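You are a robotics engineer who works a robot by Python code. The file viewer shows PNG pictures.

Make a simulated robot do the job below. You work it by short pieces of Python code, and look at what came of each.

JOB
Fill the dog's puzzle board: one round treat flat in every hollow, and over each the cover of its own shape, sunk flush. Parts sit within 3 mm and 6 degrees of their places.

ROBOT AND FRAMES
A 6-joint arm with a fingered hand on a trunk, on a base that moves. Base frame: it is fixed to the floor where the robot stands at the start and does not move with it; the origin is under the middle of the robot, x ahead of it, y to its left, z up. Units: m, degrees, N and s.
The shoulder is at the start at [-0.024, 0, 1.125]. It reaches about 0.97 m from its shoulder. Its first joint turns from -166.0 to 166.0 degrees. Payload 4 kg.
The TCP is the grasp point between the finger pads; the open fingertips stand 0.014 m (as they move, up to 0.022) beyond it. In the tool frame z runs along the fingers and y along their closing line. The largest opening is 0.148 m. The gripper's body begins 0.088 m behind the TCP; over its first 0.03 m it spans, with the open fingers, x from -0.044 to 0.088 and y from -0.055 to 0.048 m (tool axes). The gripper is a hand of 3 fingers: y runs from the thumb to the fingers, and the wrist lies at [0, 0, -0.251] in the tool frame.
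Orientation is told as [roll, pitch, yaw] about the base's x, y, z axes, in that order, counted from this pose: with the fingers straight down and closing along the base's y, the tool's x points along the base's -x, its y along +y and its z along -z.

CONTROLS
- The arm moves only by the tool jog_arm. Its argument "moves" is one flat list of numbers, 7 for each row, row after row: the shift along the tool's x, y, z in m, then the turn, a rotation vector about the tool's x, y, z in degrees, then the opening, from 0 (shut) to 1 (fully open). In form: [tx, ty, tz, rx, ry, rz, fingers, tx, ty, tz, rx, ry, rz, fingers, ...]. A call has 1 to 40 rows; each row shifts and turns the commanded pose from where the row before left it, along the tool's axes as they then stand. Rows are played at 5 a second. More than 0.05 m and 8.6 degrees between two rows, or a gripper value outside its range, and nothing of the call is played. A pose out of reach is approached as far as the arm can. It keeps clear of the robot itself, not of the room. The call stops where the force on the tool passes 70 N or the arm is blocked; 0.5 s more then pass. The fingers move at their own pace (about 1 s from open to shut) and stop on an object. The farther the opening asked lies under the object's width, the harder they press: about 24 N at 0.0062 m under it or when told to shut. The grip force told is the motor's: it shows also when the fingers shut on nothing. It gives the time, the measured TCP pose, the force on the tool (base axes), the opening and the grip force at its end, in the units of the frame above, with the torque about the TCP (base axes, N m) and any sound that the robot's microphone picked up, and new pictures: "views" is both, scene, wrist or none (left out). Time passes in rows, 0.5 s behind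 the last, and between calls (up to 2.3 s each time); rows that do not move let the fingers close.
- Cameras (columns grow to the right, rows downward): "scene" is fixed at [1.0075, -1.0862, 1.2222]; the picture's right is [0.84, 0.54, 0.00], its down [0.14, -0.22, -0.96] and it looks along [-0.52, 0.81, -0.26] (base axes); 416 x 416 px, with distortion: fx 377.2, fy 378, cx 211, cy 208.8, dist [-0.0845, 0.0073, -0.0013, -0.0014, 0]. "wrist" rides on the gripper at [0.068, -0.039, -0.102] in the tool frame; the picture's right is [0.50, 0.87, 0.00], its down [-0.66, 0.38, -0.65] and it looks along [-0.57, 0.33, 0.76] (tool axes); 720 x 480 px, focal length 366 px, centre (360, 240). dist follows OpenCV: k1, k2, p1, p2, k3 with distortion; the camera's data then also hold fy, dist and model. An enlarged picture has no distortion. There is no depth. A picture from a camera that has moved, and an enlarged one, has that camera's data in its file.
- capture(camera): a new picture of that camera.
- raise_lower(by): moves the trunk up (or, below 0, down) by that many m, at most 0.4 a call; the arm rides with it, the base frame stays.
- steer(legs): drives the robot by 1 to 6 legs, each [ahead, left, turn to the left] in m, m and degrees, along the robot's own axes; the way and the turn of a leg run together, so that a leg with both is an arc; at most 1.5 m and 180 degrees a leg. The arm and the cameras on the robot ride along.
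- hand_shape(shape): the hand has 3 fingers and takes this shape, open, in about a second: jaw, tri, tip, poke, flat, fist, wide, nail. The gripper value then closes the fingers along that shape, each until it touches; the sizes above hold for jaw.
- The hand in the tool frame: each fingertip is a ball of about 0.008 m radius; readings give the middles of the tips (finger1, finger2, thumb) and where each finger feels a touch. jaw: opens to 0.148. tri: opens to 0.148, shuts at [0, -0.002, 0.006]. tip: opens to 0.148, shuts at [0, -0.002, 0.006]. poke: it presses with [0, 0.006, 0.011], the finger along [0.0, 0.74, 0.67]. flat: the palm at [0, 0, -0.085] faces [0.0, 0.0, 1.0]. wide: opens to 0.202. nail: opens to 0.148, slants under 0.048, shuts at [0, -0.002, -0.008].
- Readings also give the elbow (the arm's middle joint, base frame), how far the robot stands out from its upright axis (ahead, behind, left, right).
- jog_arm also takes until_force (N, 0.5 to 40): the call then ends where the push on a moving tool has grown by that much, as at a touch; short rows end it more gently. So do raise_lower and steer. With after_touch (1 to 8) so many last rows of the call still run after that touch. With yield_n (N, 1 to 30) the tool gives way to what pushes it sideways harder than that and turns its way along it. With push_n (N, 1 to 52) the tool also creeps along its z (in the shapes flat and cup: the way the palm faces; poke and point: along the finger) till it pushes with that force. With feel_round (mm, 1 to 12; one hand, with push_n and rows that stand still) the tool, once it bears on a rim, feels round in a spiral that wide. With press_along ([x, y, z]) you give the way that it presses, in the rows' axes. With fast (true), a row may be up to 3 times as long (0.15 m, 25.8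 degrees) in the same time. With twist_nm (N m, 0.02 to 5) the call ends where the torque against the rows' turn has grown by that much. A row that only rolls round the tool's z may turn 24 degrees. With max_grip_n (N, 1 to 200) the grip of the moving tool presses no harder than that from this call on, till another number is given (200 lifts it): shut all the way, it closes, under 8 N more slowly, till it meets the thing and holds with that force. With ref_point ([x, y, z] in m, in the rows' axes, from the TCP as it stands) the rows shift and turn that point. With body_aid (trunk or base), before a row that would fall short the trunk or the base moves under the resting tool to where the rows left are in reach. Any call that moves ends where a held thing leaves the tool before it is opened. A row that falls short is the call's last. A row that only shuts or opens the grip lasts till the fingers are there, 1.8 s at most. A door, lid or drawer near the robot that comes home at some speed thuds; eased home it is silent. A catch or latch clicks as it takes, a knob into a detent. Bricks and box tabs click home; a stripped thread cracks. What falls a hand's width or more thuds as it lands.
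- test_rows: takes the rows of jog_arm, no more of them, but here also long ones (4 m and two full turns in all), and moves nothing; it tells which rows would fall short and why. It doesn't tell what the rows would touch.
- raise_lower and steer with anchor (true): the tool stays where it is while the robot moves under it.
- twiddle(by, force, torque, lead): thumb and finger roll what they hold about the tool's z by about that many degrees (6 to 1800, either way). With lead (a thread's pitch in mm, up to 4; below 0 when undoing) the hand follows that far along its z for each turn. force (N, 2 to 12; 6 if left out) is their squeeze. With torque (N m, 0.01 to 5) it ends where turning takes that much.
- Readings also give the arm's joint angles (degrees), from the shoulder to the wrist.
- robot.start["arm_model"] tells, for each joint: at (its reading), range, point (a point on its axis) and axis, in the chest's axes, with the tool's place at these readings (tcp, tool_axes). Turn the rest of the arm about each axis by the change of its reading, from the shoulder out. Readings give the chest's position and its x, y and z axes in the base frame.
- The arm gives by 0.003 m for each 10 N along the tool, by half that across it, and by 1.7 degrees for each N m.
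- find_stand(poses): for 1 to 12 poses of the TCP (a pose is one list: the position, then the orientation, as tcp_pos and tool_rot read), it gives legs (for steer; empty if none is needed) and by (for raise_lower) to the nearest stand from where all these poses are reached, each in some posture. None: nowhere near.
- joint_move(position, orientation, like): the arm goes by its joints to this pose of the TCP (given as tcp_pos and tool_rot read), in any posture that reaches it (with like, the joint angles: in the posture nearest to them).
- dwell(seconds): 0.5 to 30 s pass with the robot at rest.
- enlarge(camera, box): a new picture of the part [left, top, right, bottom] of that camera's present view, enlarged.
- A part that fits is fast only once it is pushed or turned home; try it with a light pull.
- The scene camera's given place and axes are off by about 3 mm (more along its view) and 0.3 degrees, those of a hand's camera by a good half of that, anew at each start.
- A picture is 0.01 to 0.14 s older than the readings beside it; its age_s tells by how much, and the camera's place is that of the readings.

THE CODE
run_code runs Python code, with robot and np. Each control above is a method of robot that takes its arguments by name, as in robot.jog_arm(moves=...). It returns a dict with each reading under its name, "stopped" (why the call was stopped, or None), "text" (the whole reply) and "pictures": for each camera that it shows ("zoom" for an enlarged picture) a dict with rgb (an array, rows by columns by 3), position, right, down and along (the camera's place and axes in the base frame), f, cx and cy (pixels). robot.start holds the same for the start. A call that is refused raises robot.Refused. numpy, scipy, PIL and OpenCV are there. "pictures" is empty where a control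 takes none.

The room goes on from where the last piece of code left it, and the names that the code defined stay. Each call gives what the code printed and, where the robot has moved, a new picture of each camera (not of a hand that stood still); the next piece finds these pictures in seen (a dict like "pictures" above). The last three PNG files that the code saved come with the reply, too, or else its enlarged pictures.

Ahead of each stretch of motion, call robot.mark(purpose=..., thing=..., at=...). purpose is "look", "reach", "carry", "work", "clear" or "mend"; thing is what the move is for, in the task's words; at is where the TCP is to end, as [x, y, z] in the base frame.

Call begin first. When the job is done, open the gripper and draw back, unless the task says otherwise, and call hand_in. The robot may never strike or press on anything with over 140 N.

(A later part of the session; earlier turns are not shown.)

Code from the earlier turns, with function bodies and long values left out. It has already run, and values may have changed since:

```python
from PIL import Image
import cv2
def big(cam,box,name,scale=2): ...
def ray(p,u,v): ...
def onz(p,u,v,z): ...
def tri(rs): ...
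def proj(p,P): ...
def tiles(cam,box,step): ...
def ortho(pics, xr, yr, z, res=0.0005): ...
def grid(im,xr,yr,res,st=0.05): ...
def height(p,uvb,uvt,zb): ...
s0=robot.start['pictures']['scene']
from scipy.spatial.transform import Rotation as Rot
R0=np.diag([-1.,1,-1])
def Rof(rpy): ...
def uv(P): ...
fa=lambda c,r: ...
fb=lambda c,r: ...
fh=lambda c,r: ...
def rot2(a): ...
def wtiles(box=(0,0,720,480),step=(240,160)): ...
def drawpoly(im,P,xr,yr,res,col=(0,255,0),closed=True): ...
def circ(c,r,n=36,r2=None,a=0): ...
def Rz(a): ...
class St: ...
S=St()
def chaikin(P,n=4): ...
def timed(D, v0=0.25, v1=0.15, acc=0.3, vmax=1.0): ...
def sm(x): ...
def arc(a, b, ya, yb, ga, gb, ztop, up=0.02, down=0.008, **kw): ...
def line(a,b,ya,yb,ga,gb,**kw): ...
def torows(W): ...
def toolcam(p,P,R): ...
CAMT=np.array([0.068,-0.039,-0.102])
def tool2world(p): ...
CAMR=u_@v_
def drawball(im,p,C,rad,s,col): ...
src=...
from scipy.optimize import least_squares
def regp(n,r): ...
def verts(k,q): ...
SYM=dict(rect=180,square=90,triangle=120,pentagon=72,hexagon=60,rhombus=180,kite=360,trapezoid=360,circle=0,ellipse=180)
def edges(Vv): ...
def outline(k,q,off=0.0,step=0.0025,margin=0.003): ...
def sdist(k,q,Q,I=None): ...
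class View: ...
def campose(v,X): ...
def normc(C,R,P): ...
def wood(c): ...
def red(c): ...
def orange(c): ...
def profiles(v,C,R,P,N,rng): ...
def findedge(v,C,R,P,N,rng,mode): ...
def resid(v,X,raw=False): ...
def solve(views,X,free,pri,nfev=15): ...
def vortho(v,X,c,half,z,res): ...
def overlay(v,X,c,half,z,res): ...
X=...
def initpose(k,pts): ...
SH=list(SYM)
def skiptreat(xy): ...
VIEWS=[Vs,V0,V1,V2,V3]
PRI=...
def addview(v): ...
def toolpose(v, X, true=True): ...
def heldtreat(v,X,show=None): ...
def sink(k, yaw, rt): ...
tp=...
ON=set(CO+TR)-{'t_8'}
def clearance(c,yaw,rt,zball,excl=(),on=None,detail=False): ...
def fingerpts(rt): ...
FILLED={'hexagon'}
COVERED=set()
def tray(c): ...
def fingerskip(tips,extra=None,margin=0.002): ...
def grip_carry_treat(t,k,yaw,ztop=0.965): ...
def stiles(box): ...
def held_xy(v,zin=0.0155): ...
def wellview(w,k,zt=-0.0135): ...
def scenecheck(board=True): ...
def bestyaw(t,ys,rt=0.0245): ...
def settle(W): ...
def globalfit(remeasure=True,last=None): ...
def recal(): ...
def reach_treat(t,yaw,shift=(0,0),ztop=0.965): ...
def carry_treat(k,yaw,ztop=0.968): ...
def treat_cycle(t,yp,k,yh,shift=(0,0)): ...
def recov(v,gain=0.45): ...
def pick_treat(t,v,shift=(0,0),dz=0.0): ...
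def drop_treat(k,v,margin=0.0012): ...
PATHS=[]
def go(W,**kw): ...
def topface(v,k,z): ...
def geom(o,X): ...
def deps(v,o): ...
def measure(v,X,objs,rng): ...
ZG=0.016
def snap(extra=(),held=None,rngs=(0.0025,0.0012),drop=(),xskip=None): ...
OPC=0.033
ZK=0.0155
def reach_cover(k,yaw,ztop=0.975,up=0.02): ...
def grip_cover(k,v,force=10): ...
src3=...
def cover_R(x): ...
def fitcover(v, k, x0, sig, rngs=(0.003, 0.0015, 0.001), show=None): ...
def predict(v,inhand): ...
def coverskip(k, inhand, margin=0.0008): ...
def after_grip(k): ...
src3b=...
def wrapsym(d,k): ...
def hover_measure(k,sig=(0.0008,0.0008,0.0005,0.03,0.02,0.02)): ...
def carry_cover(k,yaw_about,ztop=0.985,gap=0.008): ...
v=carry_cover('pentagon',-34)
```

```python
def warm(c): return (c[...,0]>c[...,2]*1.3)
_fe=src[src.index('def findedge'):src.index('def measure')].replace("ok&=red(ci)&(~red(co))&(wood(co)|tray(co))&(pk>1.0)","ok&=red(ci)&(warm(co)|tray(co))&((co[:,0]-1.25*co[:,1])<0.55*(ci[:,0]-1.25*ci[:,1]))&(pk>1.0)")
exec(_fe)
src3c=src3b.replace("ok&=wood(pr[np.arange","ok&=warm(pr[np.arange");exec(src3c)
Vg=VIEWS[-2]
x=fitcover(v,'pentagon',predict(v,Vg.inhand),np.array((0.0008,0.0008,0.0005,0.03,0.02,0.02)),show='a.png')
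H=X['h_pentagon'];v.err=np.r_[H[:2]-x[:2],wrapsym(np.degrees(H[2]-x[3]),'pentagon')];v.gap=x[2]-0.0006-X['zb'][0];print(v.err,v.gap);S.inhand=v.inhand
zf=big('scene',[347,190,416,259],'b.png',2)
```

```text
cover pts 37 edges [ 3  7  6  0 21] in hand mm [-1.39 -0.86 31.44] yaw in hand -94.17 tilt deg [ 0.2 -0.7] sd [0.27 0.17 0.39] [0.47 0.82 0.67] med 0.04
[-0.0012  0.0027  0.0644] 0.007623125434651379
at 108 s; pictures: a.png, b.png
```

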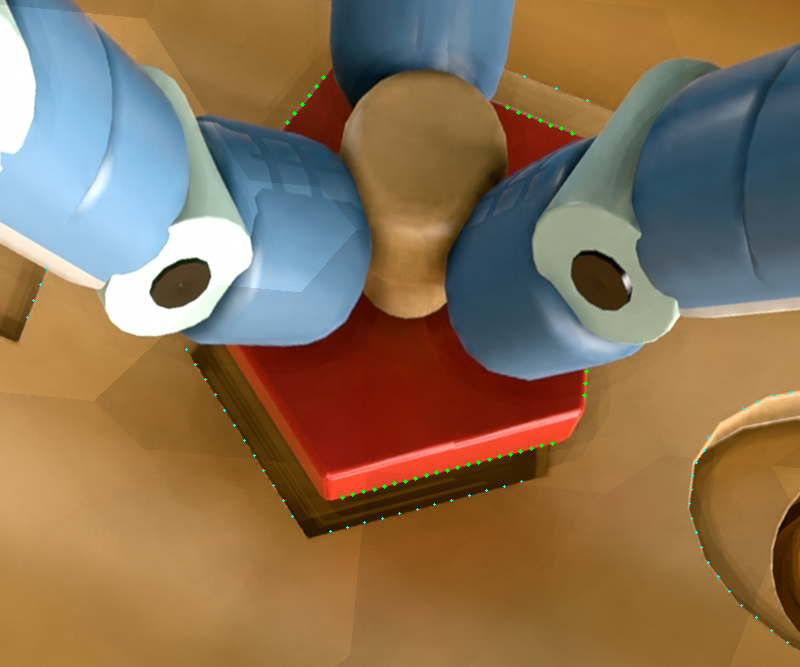

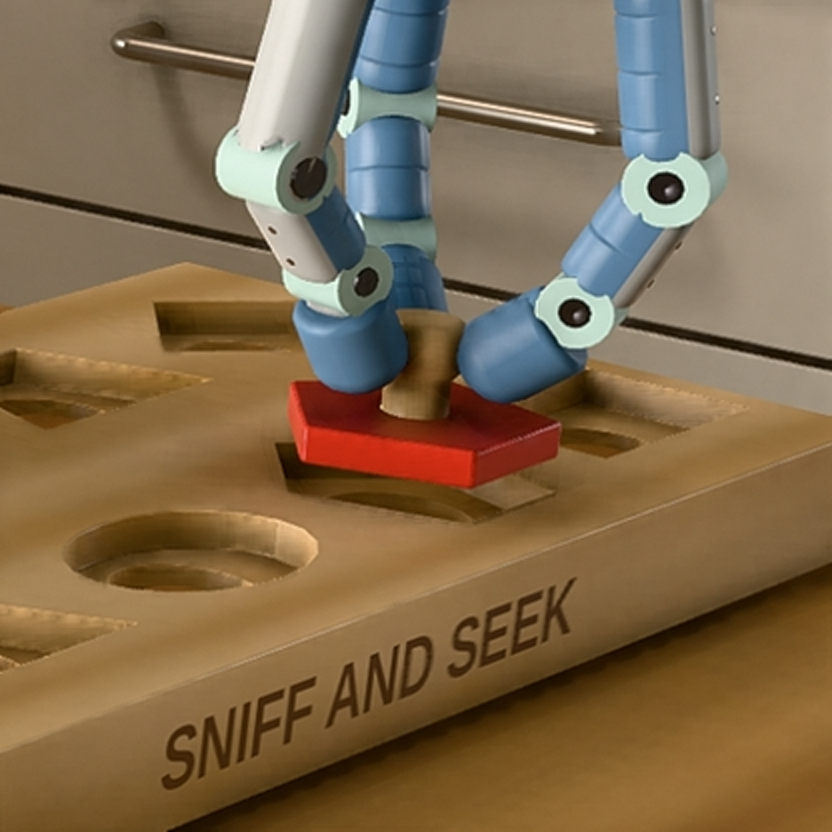

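```python
def red2(c): return (c[...,0]>c[...,1]*2.0)|red(c)
exec(_fe.replace("ok&=red(ci)&(warm(co)","ok&=red2(ci)&(warm(co)"))
x=fitcover(v,'pentagon',predict(v,Vg.inhand),np.array((0.0008,0.0008,0.0005,0.03,0.02,0.02)),show='a.png')
H=X['h_pentagon'];v.err=np.r_[H[:2]-x[:2],wrapsym(np.degrees(H[2]-x[3]),'pentagon')];v.gap=x[2]-0.0006-X['zb'][0];print(v.err,v.gap);S.inhand=v.inhand
```

```text
cover pts 52 edges [ 3  7  6 15 21] in hand mm [-1.3  -0.85 31.38] yaw in hand -94.26 tilt deg [-0.04 -0.66] sd [0.21 0.09 0.36] [0.41 0.64 0.63] med 0.024
[-0.0011  0.0026  0.1535] 0.007690142113334075
at 108 s; pictures: a.png
```

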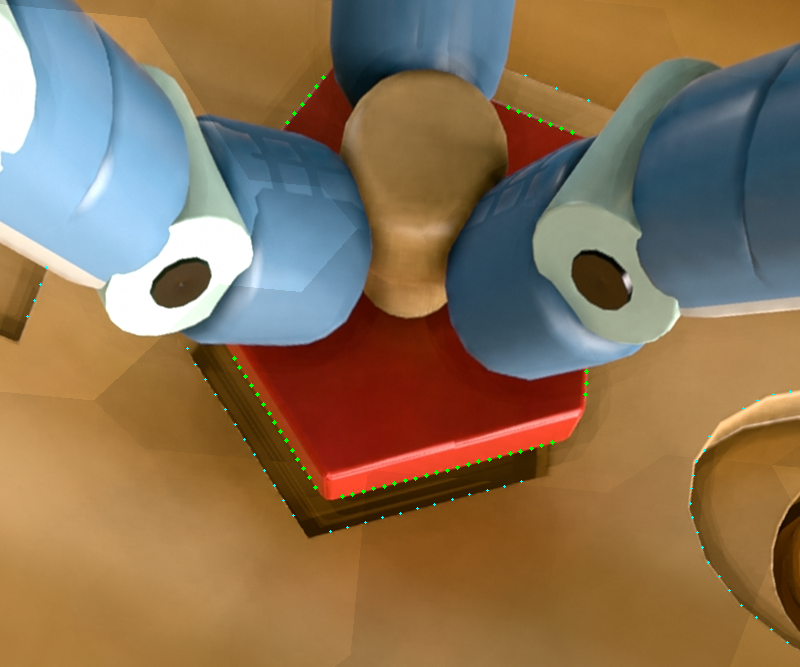

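```python
def lineup(k,v,gap=0.002,gain=0.3):
    d=np.r_[v.err[:2],gap-v.gap]-recov(v,gain)*[1,1,0];print('move mm',np.round(1000*d,2),'turn',round(v.err[2],2))
    a=S.p.copy();b=a+d;y=S.yaw+(v.err[2] if abs(v.err[2])>0.3 else 0)
    r=go([[*b[:2],a[2]+d[2]*0.5,y,0],[*b,y,0]])
    return hover_measure(k,sig=(0.0004,0.0004,0.0002,0.01,0.005,0.005))
v=lineup('pentagon',v)
```

```text
move mm [-0.97  1.88 -5.69] turn 0.15
t 108.2 n 2 stop None | cmd [ 0.884  -0.0633  0.9486] -35.1 | read-cmd mm [-1.6 -0.4  0.4] [0.2, 0.0, -35.3] F [-0.4, 0.0, 0.0] open 0.0158 grip 9.6 {'touch': [[0.0055, 0.0039, 0.0056], [-0.0089, 0.0044, 0.0064], [-0.0013, -0.0106, 0.0062]]}
view 33 {'h_rect': 34, 'h_rhombus': 21, 'h_ellipse': 62, 'b_board': 36} med 0.13 noise [ 0.7 -1.1 -0.7 -0.1 -0.3 -0.6] sd [0.15 0.2  0.12] tool - cmd [-2.  -0.7  1.2] yaw err -0.09
cover pts 52 edges [ 3  6  6 16 21] in hand mm [-1.08 -1.   31.5 ] yaw in hand -94.52 tilt deg [-0.01 -0.68] sd [0.11 0.09 0.18] [0.33 0.27 0.27] med 0.049
hollow - cover: mm [ 1.44 -1.01] deg 0.39 | underside over board 3.6
at 108 s; pictures: scene, wrist, a.png
```

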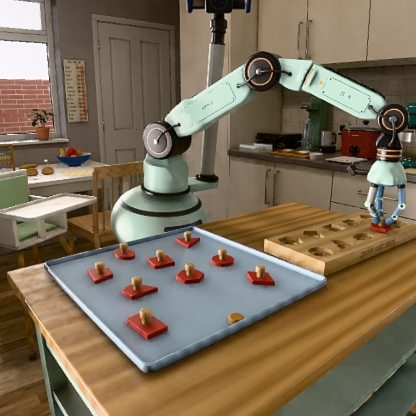

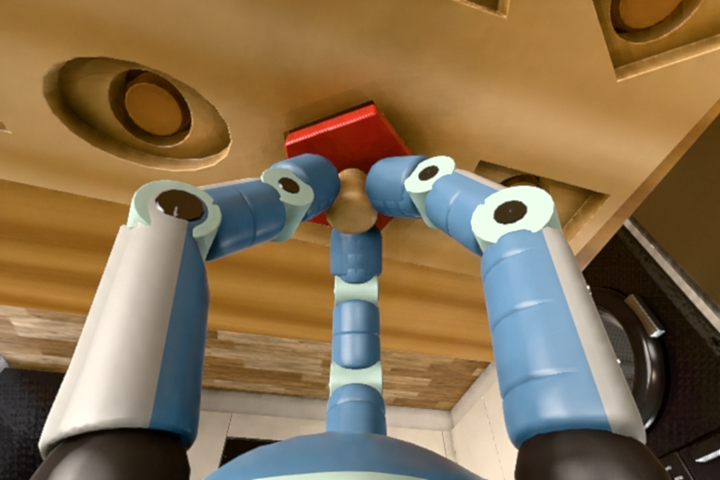

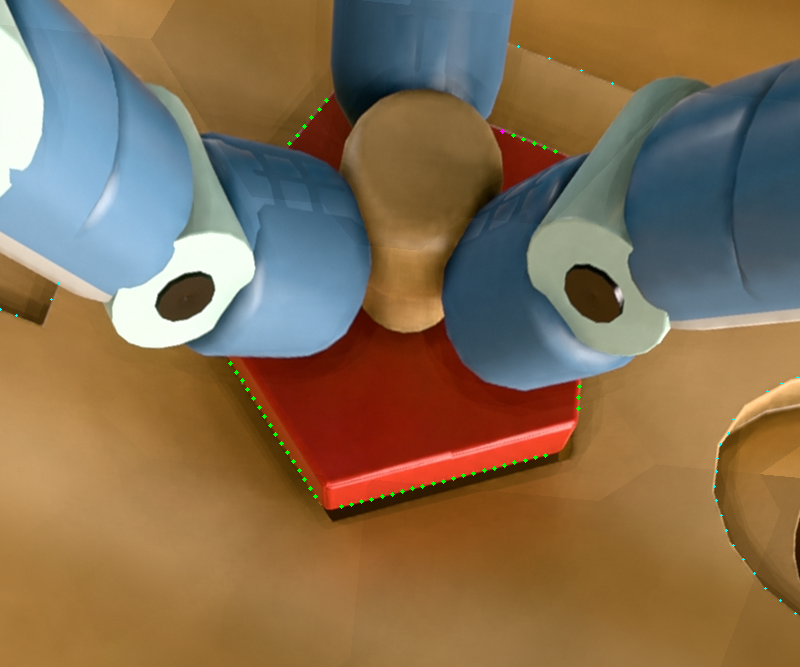

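```python
AM=robot.start['arm_model'];JI=[0,1,3,4,5,6]
ch=S.r['chest position'];cA=np.array(S.r['chest axes']).T;u_,_,v_=np.linalg.svd(cA);cA=u_@v_
def fk(q):
    p=np.array(AM['tcp']);R=np.array(AM['tool_axes']).T
    for j,a in reversed(list(zip(JI,q))):
        ax=np.array(AM['axis'][j]);Q=Rot.from_rotvec(ax/np.linalg.norm(ax)*np.radians(a-AM['at'][j])).as_matrix();o=np.array(AM['point'][j]);p=o+Q@(p-o);R=Q@R
    return cA@p+ch,cA@R
def ik(P,R,q0):
    f=lambda q:np.r_[(fk(q)[0]-P),0.2*Rot.from_matrix(fk(q)[1]@R.T).as_rotvec()]*1000
    return least_squares(f,q0).x
np.set_printoptions(linewidth=200)
for a,W,r in PATHS:
    q0=np.array(r['joint angles'])[JI]
    vs=[w for w in VIEWS if hasattr(w,'cmd') and np.allclose(w.cmd[0],W[-1,:3])]
    if np.linalg.norm(W[-1,:3]-a[:3])<1e-6: continue
    full=np.vstack([a,W]);qs=np.array([ik(w[:3],Rz(w[3])@R0,q0) for w in full[-6:]])
    if vs: P,R=toolpose(vs[0],X);tag='v'
    else: P,R=np.array(r['tcp_pos']),Rof(r['tool_rot']);tag='r'
    e=ik(P,R,q0)-qs[-1]
    print(tag,'n%2d'%len(W),'err mm',np.round(1000*(P-W[-1,:3]),1),'jerr',np.round(e,2),'| total',np.round(qs[-1]-qs[0],1),'last',np.round(qs[-1]-qs[max(-3,-len(qs))],2))
```

```text
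v n15 err mm [-1.7  0.8  2.5] jerr [ 0.02 -0.38  0.27 -0.1   0.27 -0.06] | total [ 8.8  6.  -3.5  1.5 -2.2  0. ] last [-0.04  0.85  0.27  0.04 -1.12 -0.03]
r n 4 err mm [-0.5  0.3  1.5] jerr [-0.04 -0.11 -0.07 -0.19  0.36  0.16] | total [-0.1  2.3  0.4  0.1 -2.6 -0.1] last [-0.03  0.68  0.1   0.03 -0.78 -0.02]
v n14 err mm [0.2 0.1 1.3] jerr [-0.02  0.09 -0.43  0.05  0.66 -0.16] | total [-10.7   3.8  -2.   -1.9  -1.2  12. ] last [ 0.05  0.87  0.32 -0.06 -1.19  0.05]
v n 3 err mm [-1.  -0.2 -0.2] jerr [ 0.03 -0.01  0.05  0.07  0.12 -0.19] | total [ 0.1  1.3  0.4 -0.1 -1.7  0. ] last [ 0.04  0.67  0.19 -0.05 -0.86  0.04]
v n15 err mm [-2.4 -2.1  0.6] jerr [ 0.3   0.03 -0.14 -0.04  0.29 -0.37] | total [ 7.7  8.4 -7.6  1.2 -0.4 -8.5] last [-0.06  0.82  0.24  0.05 -1.07 -0.04]
r n 4 err mm [-1.5 -1.4  0.7] jerr [ 0.14  0.08 -0.29 -0.24  0.47  0.04] | total [-0.3  2.2  0.5  0.1 -2.7  0. ] last [-0.04  0.69  0.1   0.05 -0.79 -0.03]
v n17 err mm [-0.3 -1.7  1.3] jerr [ 0.13 -0.13 -0.03 -0.03  0.28 -0.08] | total [-9.4  7.2 -8.6 -1.3  2.   7.5] last [ 0.07  0.79  0.33 -0.06 -1.12  0.05]
v n 3 err mm [-0.6 -0.5  1. ] jerr [ 0.   -0.15  0.1  -0.07  0.12  0.09] | total [ 0.   1.2  0.5 -0.1 -1.7  0.2] last [ 0.05  0.61  0.19 -0.05 -0.8   0.04]
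v n18 err mm [-2.8 -0.3 -1.5] jerr [ 0.15 -0.11  0.51 -0.12 -0.38 -0.43] | total [  7.1  10.3 -12.    0.9   2.1  -6.2] last [-0.06  0.78  0.29  0.04 -1.07 -0.03]
r n 4 err mm [-1.9 -1.3  0.6] jerr [ 0.17 -0.26  0.44 -0.07 -0.44 -0.35] | total [-0.2  2.1  0.3  0.1 -2.4 -0. ] last [-0.05  0.61  0.11  0.03 -0.73 -0.02]
v n20 err mm [-1.2  1.2 -0.1] jerr [-0.14 -0.1   0.24 -0.04 -0.1  -0.02] | total [ -8.6   9.5 -13.4  -0.9   4.5  10.3] last [ 0.07  0.73  0.38 -0.05 -1.12  0.04]
v n 3 err mm [-0.9 -0.3  0.9] jerr [ 0.   -0.19  0.23  0.    0.   -0.16] | total [ 0.2  0.9  0.6 -0.1 -1.5 -0.1] last [ 0.05  0.51  0.2  -0.04 -0.72  0.03]
v n23 err mm [-1.  -0.3  0.1] jerr [ 0.19  0.11 -0.2   0.16  0.32 -0.62] | total [ 8.1 11.1 -9.8  1.  -0.3 -6. ] last [-0.13  1.03  0.25  0.23 -1.27 -0.19]
r n 4 err mm [-1.  -0.7  0.6] jerr [ 0.19  0.02 -0.13  0.14  0.17 -0.48] | total [-0.2  2.7  0.4  0.6 -3.1 -0.6] last [-0.1   0.81  0.1   0.2  -0.91 -0.16]
v n24 err mm [ 1.  -1.7  1.6] jerr [ 0.22  0.13 -0.57  0.23  0.44  0.03] | total [ -5.4  18.3 -32.1  -0.3  14.1  -0.2] last [ 0.06  0.48  0.69 -0.02 -1.16  0.03]
v n 3 err mm [ 0.8 -0.9  0.8] jerr [ 0.14  0.1  -0.36  0.18  0.24  0.05] | total [ 0.   0.4  1.6 -0.  -2.   0.1] last [ 0.04  0.41  0.37 -0.01 -0.78  0.02]
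v n18 err mm [-1.6 -0.1  1.5] jerr [ 0.14 -0.2   0.14  0.09  0.21 -0.04] | total [  8.5   8.   -8.4   1.2   0.7 -10.1] last [-0.05  0.74  0.39  0.03 -1.13 -0.02]
v n 3 err mm [-2.4 -1.1  1.5] jerr [ 0.23 -0.19  0.12  0.01  0.2  -0.04] | total [-0.1  1.8  0.4  0.1 -2.3 -0. ] last [-0.06  1.04  0.35  0.04 -1.39 -0.03]
v n17 err mm [-0.6 -2.4 -0.5] jerr [ 0.34 -0.1   0.25  0.42 -0.14 -0.39] | total [ -8.1   8.7 -10.8  -1.    2.5  12. ] last [ 0.05  0.62  0.5  -0.03 -1.13  0.02]
v n 2 err mm [-2.  -0.7  1.2] jerr [ 0.14 -0.59  0.96  0.32 -0.53 -0.17] | total [-0.1  0.2  0.5 -0.  -0.8  0.2] last [-0.15  0.23  0.55 -0.04 -0.77  0.21]
at 108 s; pictures: none, as the robot has not moved
```

```python
S.off=np.array([-0.0013,-0.0006,0.0009]);S.inhand=v.inhand
def lineup(k,v,gap=0.002,gain=0.7):
    d=np.r_[v.err[:2],gap-v.gap]-recov(v,gain);print('move mm',np.round(1000*d,2),'turn',round(v.err[2],2))
    a=S.p.copy();b=a+d;y=S.yaw+(v.err[2] if abs(v.err[2])>0.3 else 0)
    r=go([[*(a+(b-a)*[0.7,0.7,0.4]),y,0],[*(a+(b-a)*[1,1,0.85]),y,0],[*b,y,0]])
    v=hover_measure(k,sig=(0.0004,0.0004,0.0002,0.01,0.005,0.005));S.inhand=v.inhand
    return v
v=lineup('pentagon',v,gap=0.0013,gain=0.2)
```

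```text
move mm [ 1.31 -1.02 -2.22] turn 0.39
t 108.9 n 3 stop None | cmd [ 0.8853 -0.0643  0.9464] -34.7 | read-cmd mm [-1.7 -1.2 -0.3] [0.3, 0.1, -34.8] F [0.6, 0.9, 0.4] open 0.0157 grip 10.1 {'touch': [[0.006, 0.0034, 0.0061], [-0.0084, 0.0044, 0.0059], [-0.0009, -0.0096, 0.0059]]}
view 34 {'h_rect': 35, 'h_pentagon': 9, 'h_rhombus': 20, 'h_ellipse': 62, 'b_board': 34} med 0.11 noise [-0.2 -0.7 -0.7 -0.7 -0.1  0.1] sd [0.15 0.19 0.12] tool - cmd [-1.8 -1.4  0.5] yaw err 0.05
cover pts 51 edges [ 3  6  5 16 21] in hand mm [-0.98 -1.03 31.6 ] yaw in hand -94.62 tilt deg [ 0.11 -0.38] sd [0.11 0.1  0.18] [0.33 0.27 0.26] med 0.049
hollow - cover: mm [0.11 0.66] deg -0.03 | underside over board 0.6
at 109 s; pictures: scene, wrist, a.png
```

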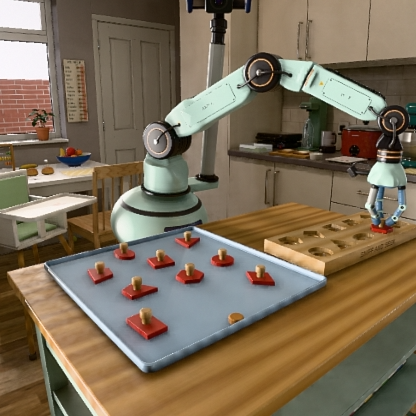

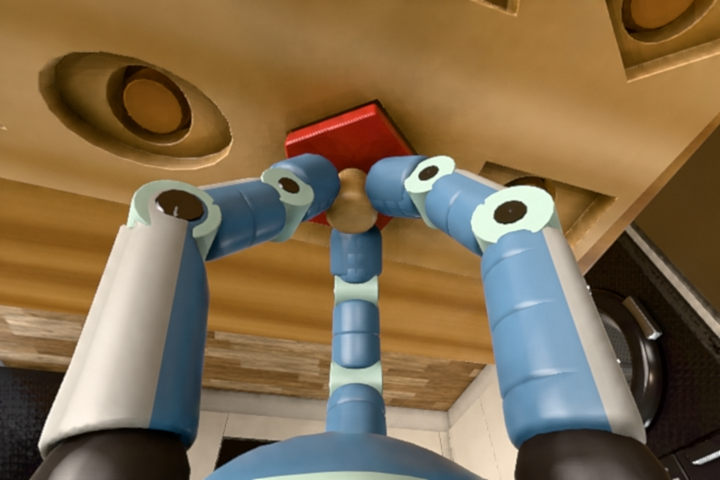

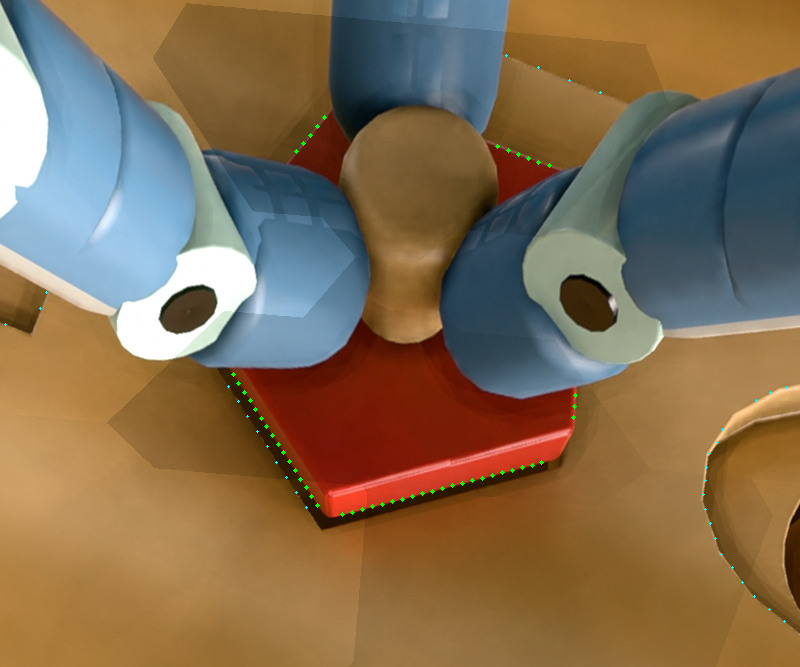

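```python
def insert(k,v,over=0.0008):
    a=S.p.copy();d=np.r_[v.err[:2]*0.7,-(v.gap+X['dep'][0]+over)];b=a+d;y=S.yaw+(v.err[2] if abs(v.err[2])>0.4 else 0)
    W=[[*b[:2],a[2]+d[2]*f,y,0] for f in (0.1,0.35,0.65,0.9,1.0)]
    r=go(W,until_force=5)
    if r['stopped']:
        print(r['stopped']);S.p[2]=r['tcp_pos'][2]-S.off[2]*0.5
    P,_=tool2world(robot.capture(camera='wrist')['pictures']['wrist'])
    P0,_=toolpose(v,X);print('sunk mm',round(1000*(P0[2]-0.5*(P[2]+r['tcp_pos'][2])-v.gap),1))
    return r
r=insert('pentagon',v);print(r['text'])
zw=big('wrist',[222,70,492,250],'a.png',1.3)
zf=big('scene',[347,190,416,259],'b.png',2)
```

```text
t 110.3 n 5 stop None | cmd [ 0.8854 -0.0638  0.9359] -34.7 | read-cmd mm [-1.2 -1.9  0.5] [0.2, 0.2, -34.8] F [-1.3, 2.6, 1.2] open 0.0157 grip 10.7 {'touch': [[0.0066, 0.0031, 0.0057], [-0.0095, 0.0039, 0.0062], [-0.0012, -0.0096, 0.0058]]}
sunk mm 9.3
t: 110.3
tcp_pos: [0.8842, -0.0657, 0.9364]
tool_rot: [0.2, 0.2, -34.8]
wrist_force: [-1.3, 2.6, 1.2]
wrist_torque: [0.03, -0.02, -0.04]
opening: 0.0157
finger_force: 10.7
shape: jaw
fingertips: [[0.0105, 0.0061, 0.0052], [-0.0129, 0.0073, 0.0062], [0.0002, -0.0166, 0.0051]]
touch: [[0.0066, 0.0031, 0.0057], [-0.0095, 0.0039, 0.0062], [-0.0012, -0.0096, 0.0058]]
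joint angles: [-26.0, 48.3, 0.0, 61.6, -3.4, 63.3, -47.3]
elbow: [0.5639, -0.1111, 1.3067]
joints allow a turn about the tool's z of: [220.0, -120.0]
trunk travel left (down, up): [-0.275, 0.042]
robot x, y, heading: [0.2586, -0.1457, -19.3]
stands out: [0.625, 0.278, 0.364, 0.26]
chest position: [0.205, -0.1253, 1.1289]
chest axes: [[0.935, -0.3291, -0.1321], [0.332, 0.9433, 0.0], [0.1246, -0.0438, 0.9912]]
at 110 s; pictures: scene, wrist, a.png, b.png
```

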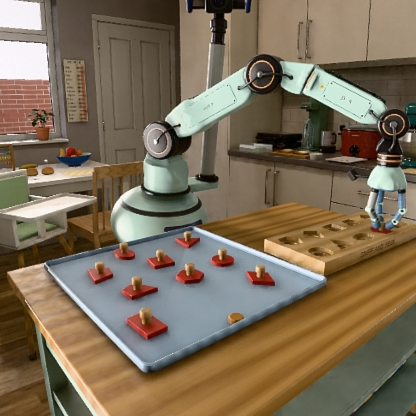

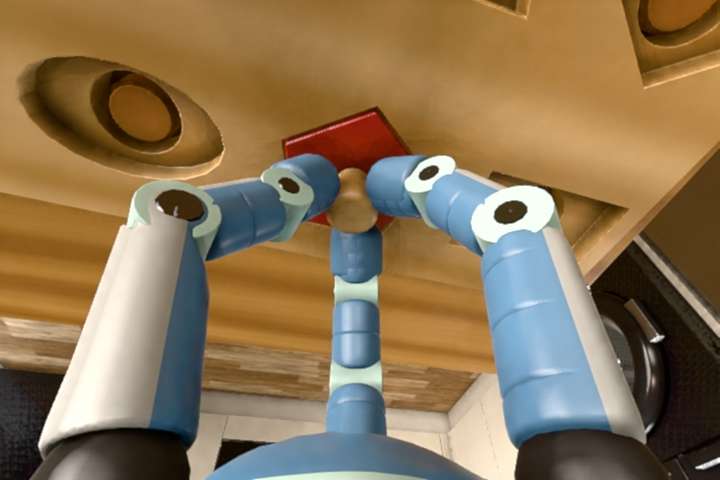

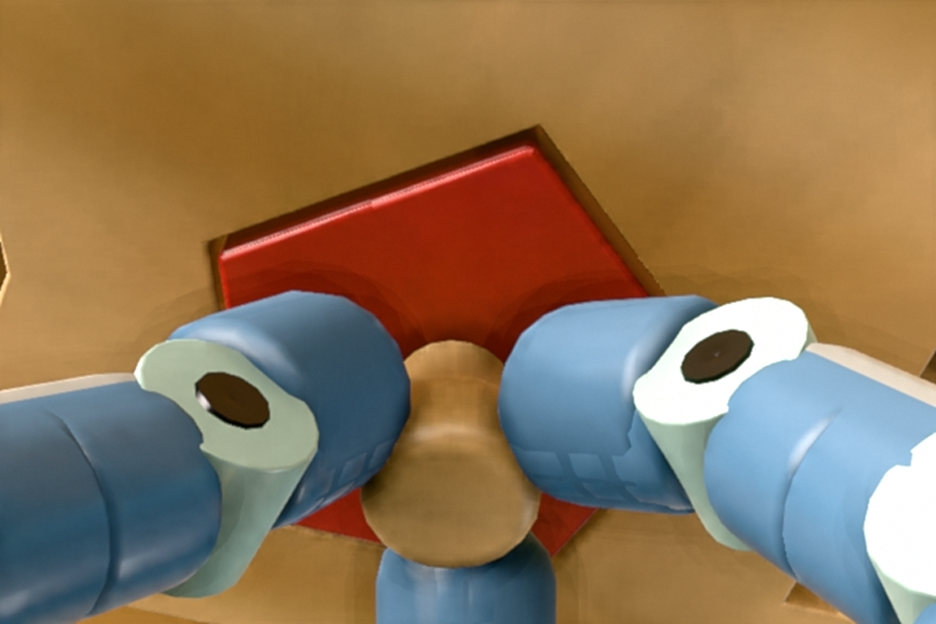

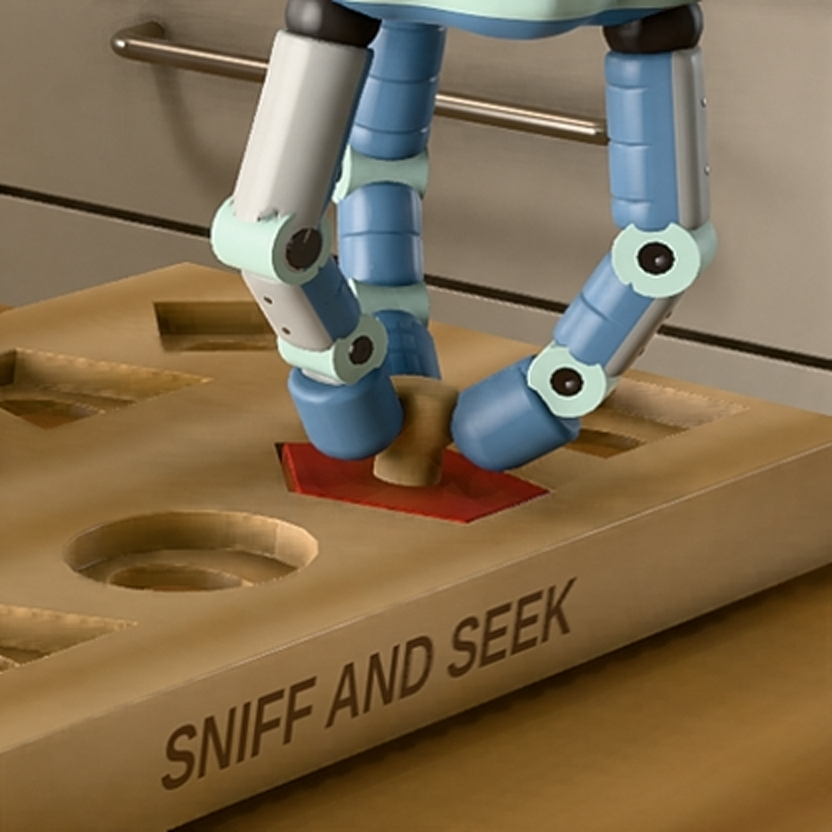

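```python
def release_cover(k,g=OPC):
    robot.mark(purpose='clear',thing=k+' cover',at=[float(x) for x in S.p])
    r=go([[*S.p,S.yaw,g]]);COVERED.add(k)
    X['p_'+k]=np.r_[X['h_'+k],-0.0005];PRI['p_'+k]=(X['p_'+k].copy(),np.array([0.001,0.001,0.03,0.0005]))
    v=snap(extra=['p_'+k],held='cover')
    d=X['p_'+k]-PRI['p_'+k][0];print(k,'placed: off mm',np.round(1000*d[:2],2),'deg',round(np.degrees(d[2]),2),'top edge vs board mm',round(1000*X['p_'+k][3],2))
    im=overlay(v,X,X['h_'+k],(0.05,0.06),X['zb'][0],0.0002)
    q=proj(s0,np.r_[X['h_'+k][:2],X['zb'][0]+0.005]);l=int(min(q[0]-34,347));t=int(q[1]-34)
    z=robot.enlarge(camera='scene',box=[l,t,l+69,t+69])['pictures']['zoom']['rgb']
    Image.fromarray(np.hstack([im,cv2.resize(z,(im.shape[0],)*2,interpolation=cv2.INTER_CUBIC)])).save('a.png')
    return v
V30=[w for w in VIEWS if w.name=='30'][0];V31=[w for w in VIEWS if w.name=='31'][0]
w=release_cover('pentagon',0.039)
scenecheck()
ims=[grid(*vortho(u,X,X['t_2'],(0.035,0.05),0.8952,0.0001),0.0001,0.01) for u in (S.vs,V30)]
Image.fromarray(np.vstack(ims)).save('b.png');print(X['t_2'],X['zt'])
```

```text
t 111.4 n 1 stop None | cmd [ 0.8854 -0.0638  0.9359] -34.7 | read-cmd mm [-0.5 -2.   1.4] [0.3, 0.1, -34.8] F [-0.2, -0.3, -0.1] open 0.0399 grip 0.1 {}
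view 35 {'h_rect': 18, 'h_rhombus': 17, 'h_ellipse': 42, 'p_pentagon': 17, 'b_board': 32} med 0.05 noise [-0.8  0.2 -0.3 -0.4  0.4  1. ] sd [0.16 0.19 0.12] tool - cmd [-0.4 -2.1  1.3] yaw err -0.02
pentagon placed: off mm [ 0.47 -0.54] deg 0.32 top edge vs board mm -0.42
scene check, doubtful: {}
[ 0.7494 -0.6062] [0.8848]
at 111 s; pictures: scene, wrist, a.png, b.png
```

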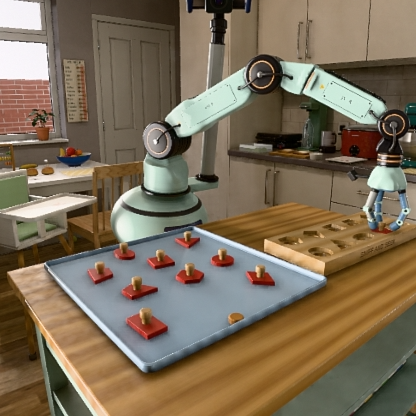

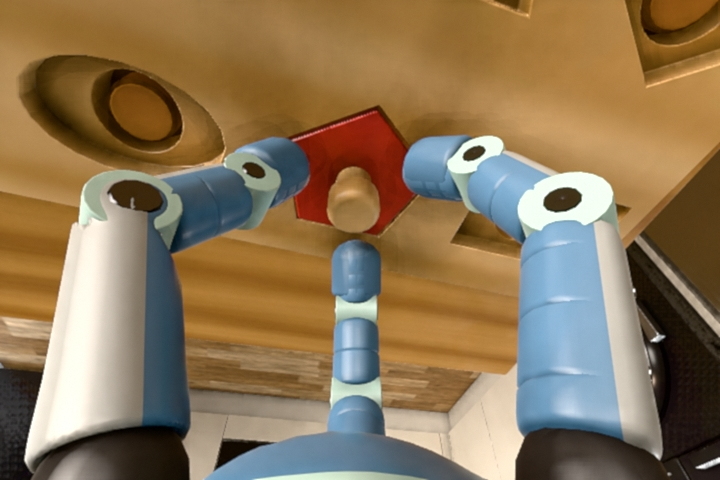

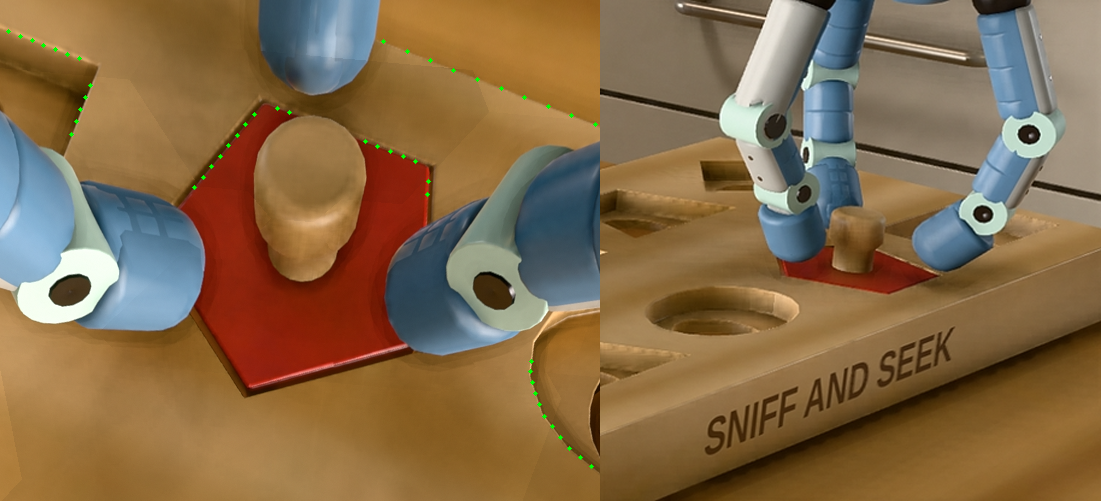

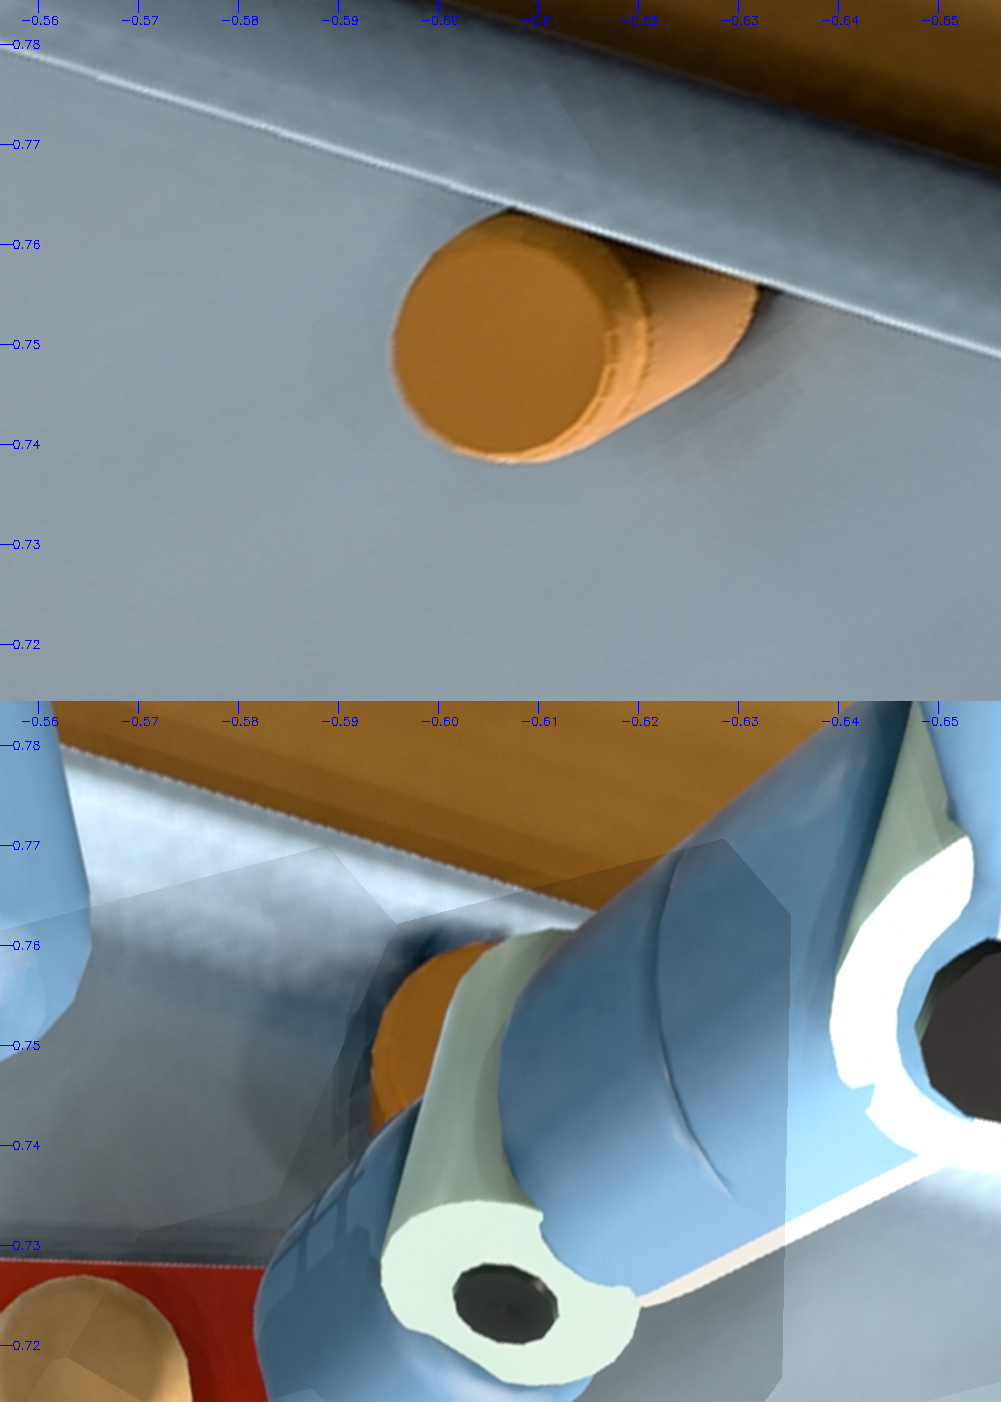

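```python
nw=rot2(np.degrees(tp[2]))[:,0];DEL=0.011
c=X['t_2']-DEL*nw
print(clearance(c,-107.4,0.0275,X['zt'][0]+0.0085,('t_2',),detail=True))
robot.mark(purpose='reach',thing='treat',at=[float(c[0]),float(c[1]),0.9])
W=settle(arc(S.p,[*(c-S.off[:2]),0.919],S.yaw,-107.4,S.g,S.g,0.972,up=0.02,down=0.02))
t=robot.test_rows(moves=torows(W))['text'];assert 'every row' in t,t
r=go(W);print(r['fingertips'],r['joint angles']);v=snap(extra=['t_2'])
im,xr,yr=vortho(v,X,c,(0.045,0.06),0.8952,0.00012);P,R=toolpose(v,X)
for tpn in r['fingertips']: drawpoly(im,circ(P+R@np.array(tpn),0.0082),xr,yr,0.00012)
drawpoly(im,circ(X['t_2'],0.0123),xr,yr,0.00012)
Image.fromarray(grid(im,xr,yr,0.00012,0.01)).save('a.png');print(X['t_2'],np.round(1000*(X['t_2']-DEL*nw-v.g[:2]),1))
```

```text
{'c_hexagon': np.float64(0.0932404280397736), 'c_rect': np.float64(0.05408155315146048), 'c_trapezoid': np.float64(0.22110244974553464), 'c_circle': np.float64(0.16542415582545908), 'c_rhombus': np.float64(0.09464978547010172), 'c_triangle': np.float64(0.15655848488625293), 'c_kite': np.float64(0.10412681204494022), 'c_ellipse': np.float64(0.26528013475966383), 'c_square': np.float64(0.18682356741162034), 'wall': np.float64(0.0010063131916836984)}
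t 115.0 n 17 stop None | cmd [ 0.7402 -0.6024  0.919 ] -107.4 | read-cmd mm [-5.2  0.4 -1.6] [0.0, 0.4, -107.5] F [-0.8, -0.2, 0.3] open 0.0399 grip 0.0 {}
[[0.0236, 0.0146, 0.0059], [-0.0242, 0.0138, 0.0061], [0.0003, -0.0291, 0.0059]] [24.0, 56.0, 0.0, 48.9, 3.6, 68.3, -27.0]
view 36 {'c_rect': 7, 't_2': 22} med 0.05 noise [-0.7  0.1  0.1 -0.   0.3 -0.3] sd [0.3  0.47 0.44] tool - cmd [-5.  -0.5 -0.5] yaw err -0.17
[ 0.75   -0.6063] [ 3.9 -0.4]
at 115 s; pictures: scene, wrist, a.png
```

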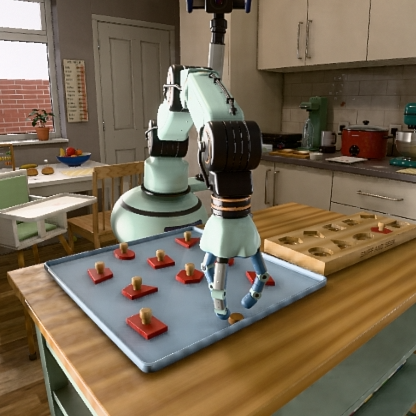

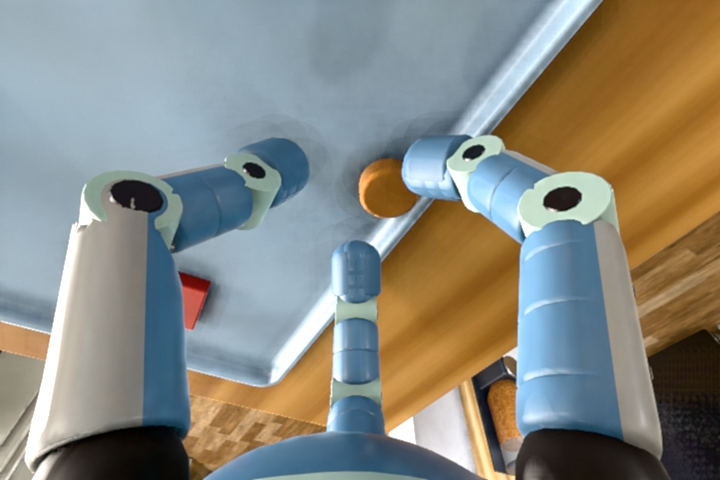

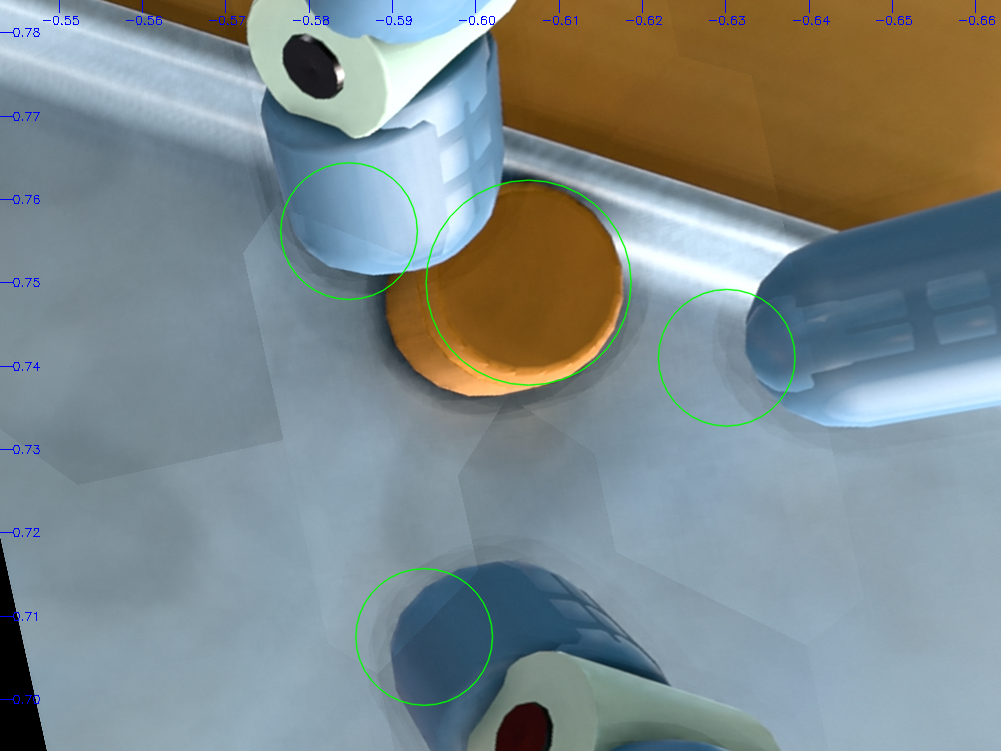

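```python
P,R=toolpose(v,X)
d=np.r_[X['t_2']-DEL*nw-v.g[:2],X['zt'][0]+ZG+0.0115-P[2]]-recov(v,0.55);print(np.round(d*1000,1))
a=S.p.copy();b=a+d
r=go([[*(a+d*[0.7,0.7,0.4]),S.yaw,S.g],[*(a+d*[1,1,0.85]),S.yaw,S.g],[*b,S.yaw,S.g]])
v=snap(extra=['t_2'])
def tipsview(v):
    im,xr,yr=vortho(v,X,X['t_2']-0.008*nw,(0.04,0.055),0.8952,0.00012);P,R=toolpose(v,X)
    for tpn in S.r['fingertips']:
        q=(P+R@np.array(tpn))[:2];drawpoly(im,circ(q,0.0082),xr,yr,0.00012);print('tip rel. treat (to wall, along)',np.round(1000*(q-X['t_2'])@rot2(np.degrees(tp[2])),1))
    drawpoly(im,circ(X['t_2'],0.0123),xr,yr,0.00012)
    Image.fromarray(grid(im,xr,yr,0.00012,0.01)).save('a.png')
tipsview(v);print(X['t_2'],np.round(1000*(X['t_2']-DEL*nw-v.g[:2]),1),toolpose(v,X)[0])
```

```text
[ 1.8 -0.4 -7. ]
t 115.8 n 3 stop None | cmd [ 0.742  -0.6028  0.912 ] -107.4 | read-cmd mm [-2.3  0.8  1.3] [0.0, 0.4, -107.4] F [0.3, 0.1, 0.6] open 0.0399 grip 0.1 {}
view 37 {'t_2': 25} med 0.09 noise [-0.2 -0.1  0.4 -0.2  0.  -0. ] sd [0.52 0.52 0.49] tool - cmd [-2.1 -0.8 -0.3] yaw err -0.13
tip rel. treat (to wall, along) [ 3.8 22.8]
tip rel. treat (to wall, along) [  2.9 -25. ]
tip rel. treat (to wall, along) [-40.   -0.4]
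[ 0.7505 -0.606 ] [-0.4  0.5] [ 0.7399 -0.6035  0.9117]
at 116 s; pictures: scene, wrist, a.png
```

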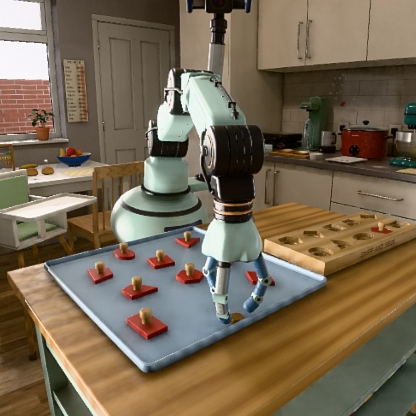

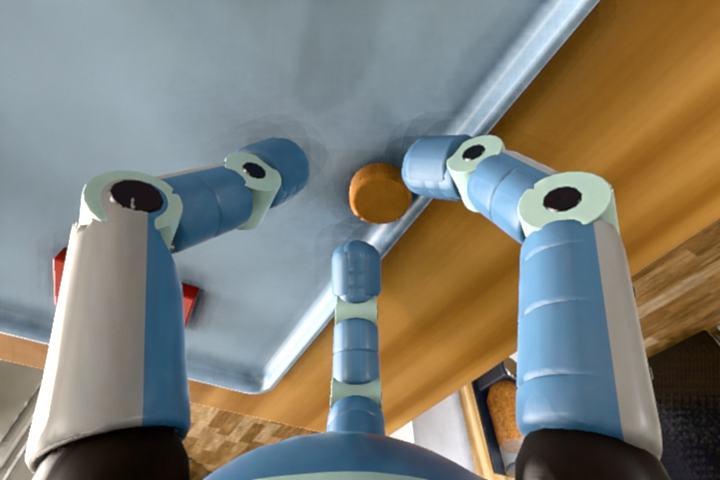

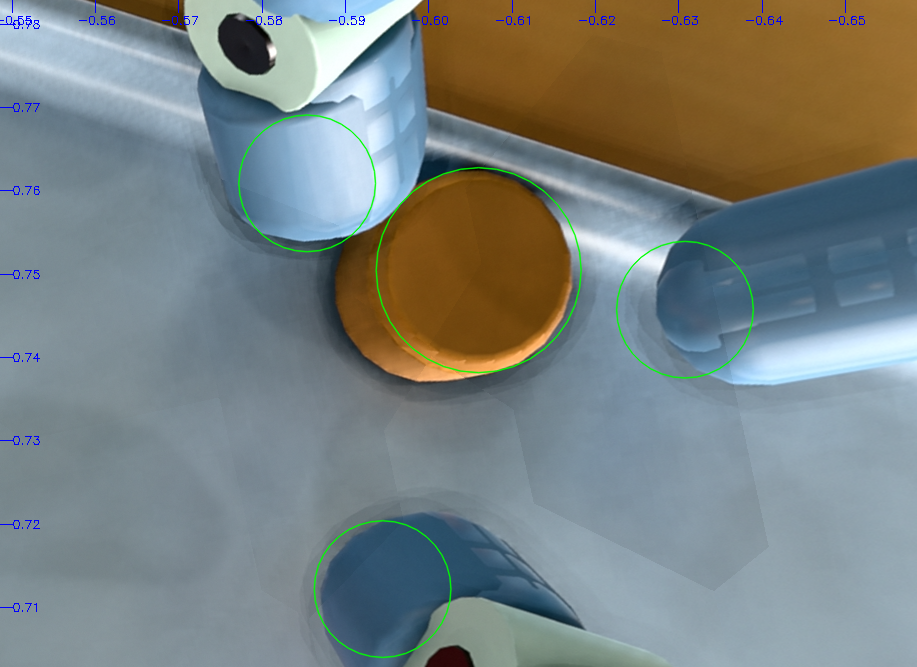

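```python
a=S.p.copy();d=np.array([-0.0006,0.0011,-0.0115])
r=go([[*(a+d*[1,1,f]),S.yaw,S.g] for f in (0.15,0.5,0.85,1.0)],until_force=3.5);print(r['text'])
v=snap(extra=['t_2']);tipsview(v)
```

```text
t 117.0 n 4 stop None | cmd [ 0.7414 -0.6017  0.9005] -107.4 | read-cmd mm [-1.9 -3.2  3. ] [0.0, 0.4, -107.4] F [0.3, -0.3, 0.3] open 0.0399 grip 0.0 {}
t: 117.0
tcp_pos: [0.7395, -0.6049, 0.9035]
tool_rot: [0.0, 0.4, -107.4]
wrist_force: [0.3, -0.3, 0.3]
wrist_torque: [0.01, 0.0, -0.02]
opening: 0.0399
finger_force: 0.0
shape: jaw
fingertips: [[0.0236, 0.0146, 0.0059], [-0.0242, 0.0138, 0.0061], [0.0003, -0.0291, 0.0059]]
joint angles: [23.8, 58.0, 0.0, 47.4, 3.6, 67.7, -26.8]
elbow: [0.4969, -0.3729, 1.2481]
joints allow a turn about the tool's z of: [190.0, -140.0]
trunk travel left (down, up): [-0.275, 0.042]
robot x, y, heading: [0.2586, -0.1457, -19.3]
stands out: [0.661, 0.278, 0.364, 0.336]
chest position: [0.2051, -0.1254, 1.1289]
chest axes: [[0.935, -0.3292, -0.1322], [0.3321, 0.9432, 0.0], [0.1247, -0.0439, 0.9912]]
view 38 {'t_2': 23} med 0.06 noise [ 0.3  0.1  0.1 -0.  -0.1  0.1] sd [0.52 0.52 0.47] tool - cmd [-2.3 -2.5  1.9] yaw err -0.01
tip rel. treat (to wall, along) [ 3.9 22.5]
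tip rel. treat (to wall, along) [  3.1 -25.2]
tip rel. treat (to wall, along) [-39.8  -0.7]
at 117 s; pictures: scene, wrist, a.png
```

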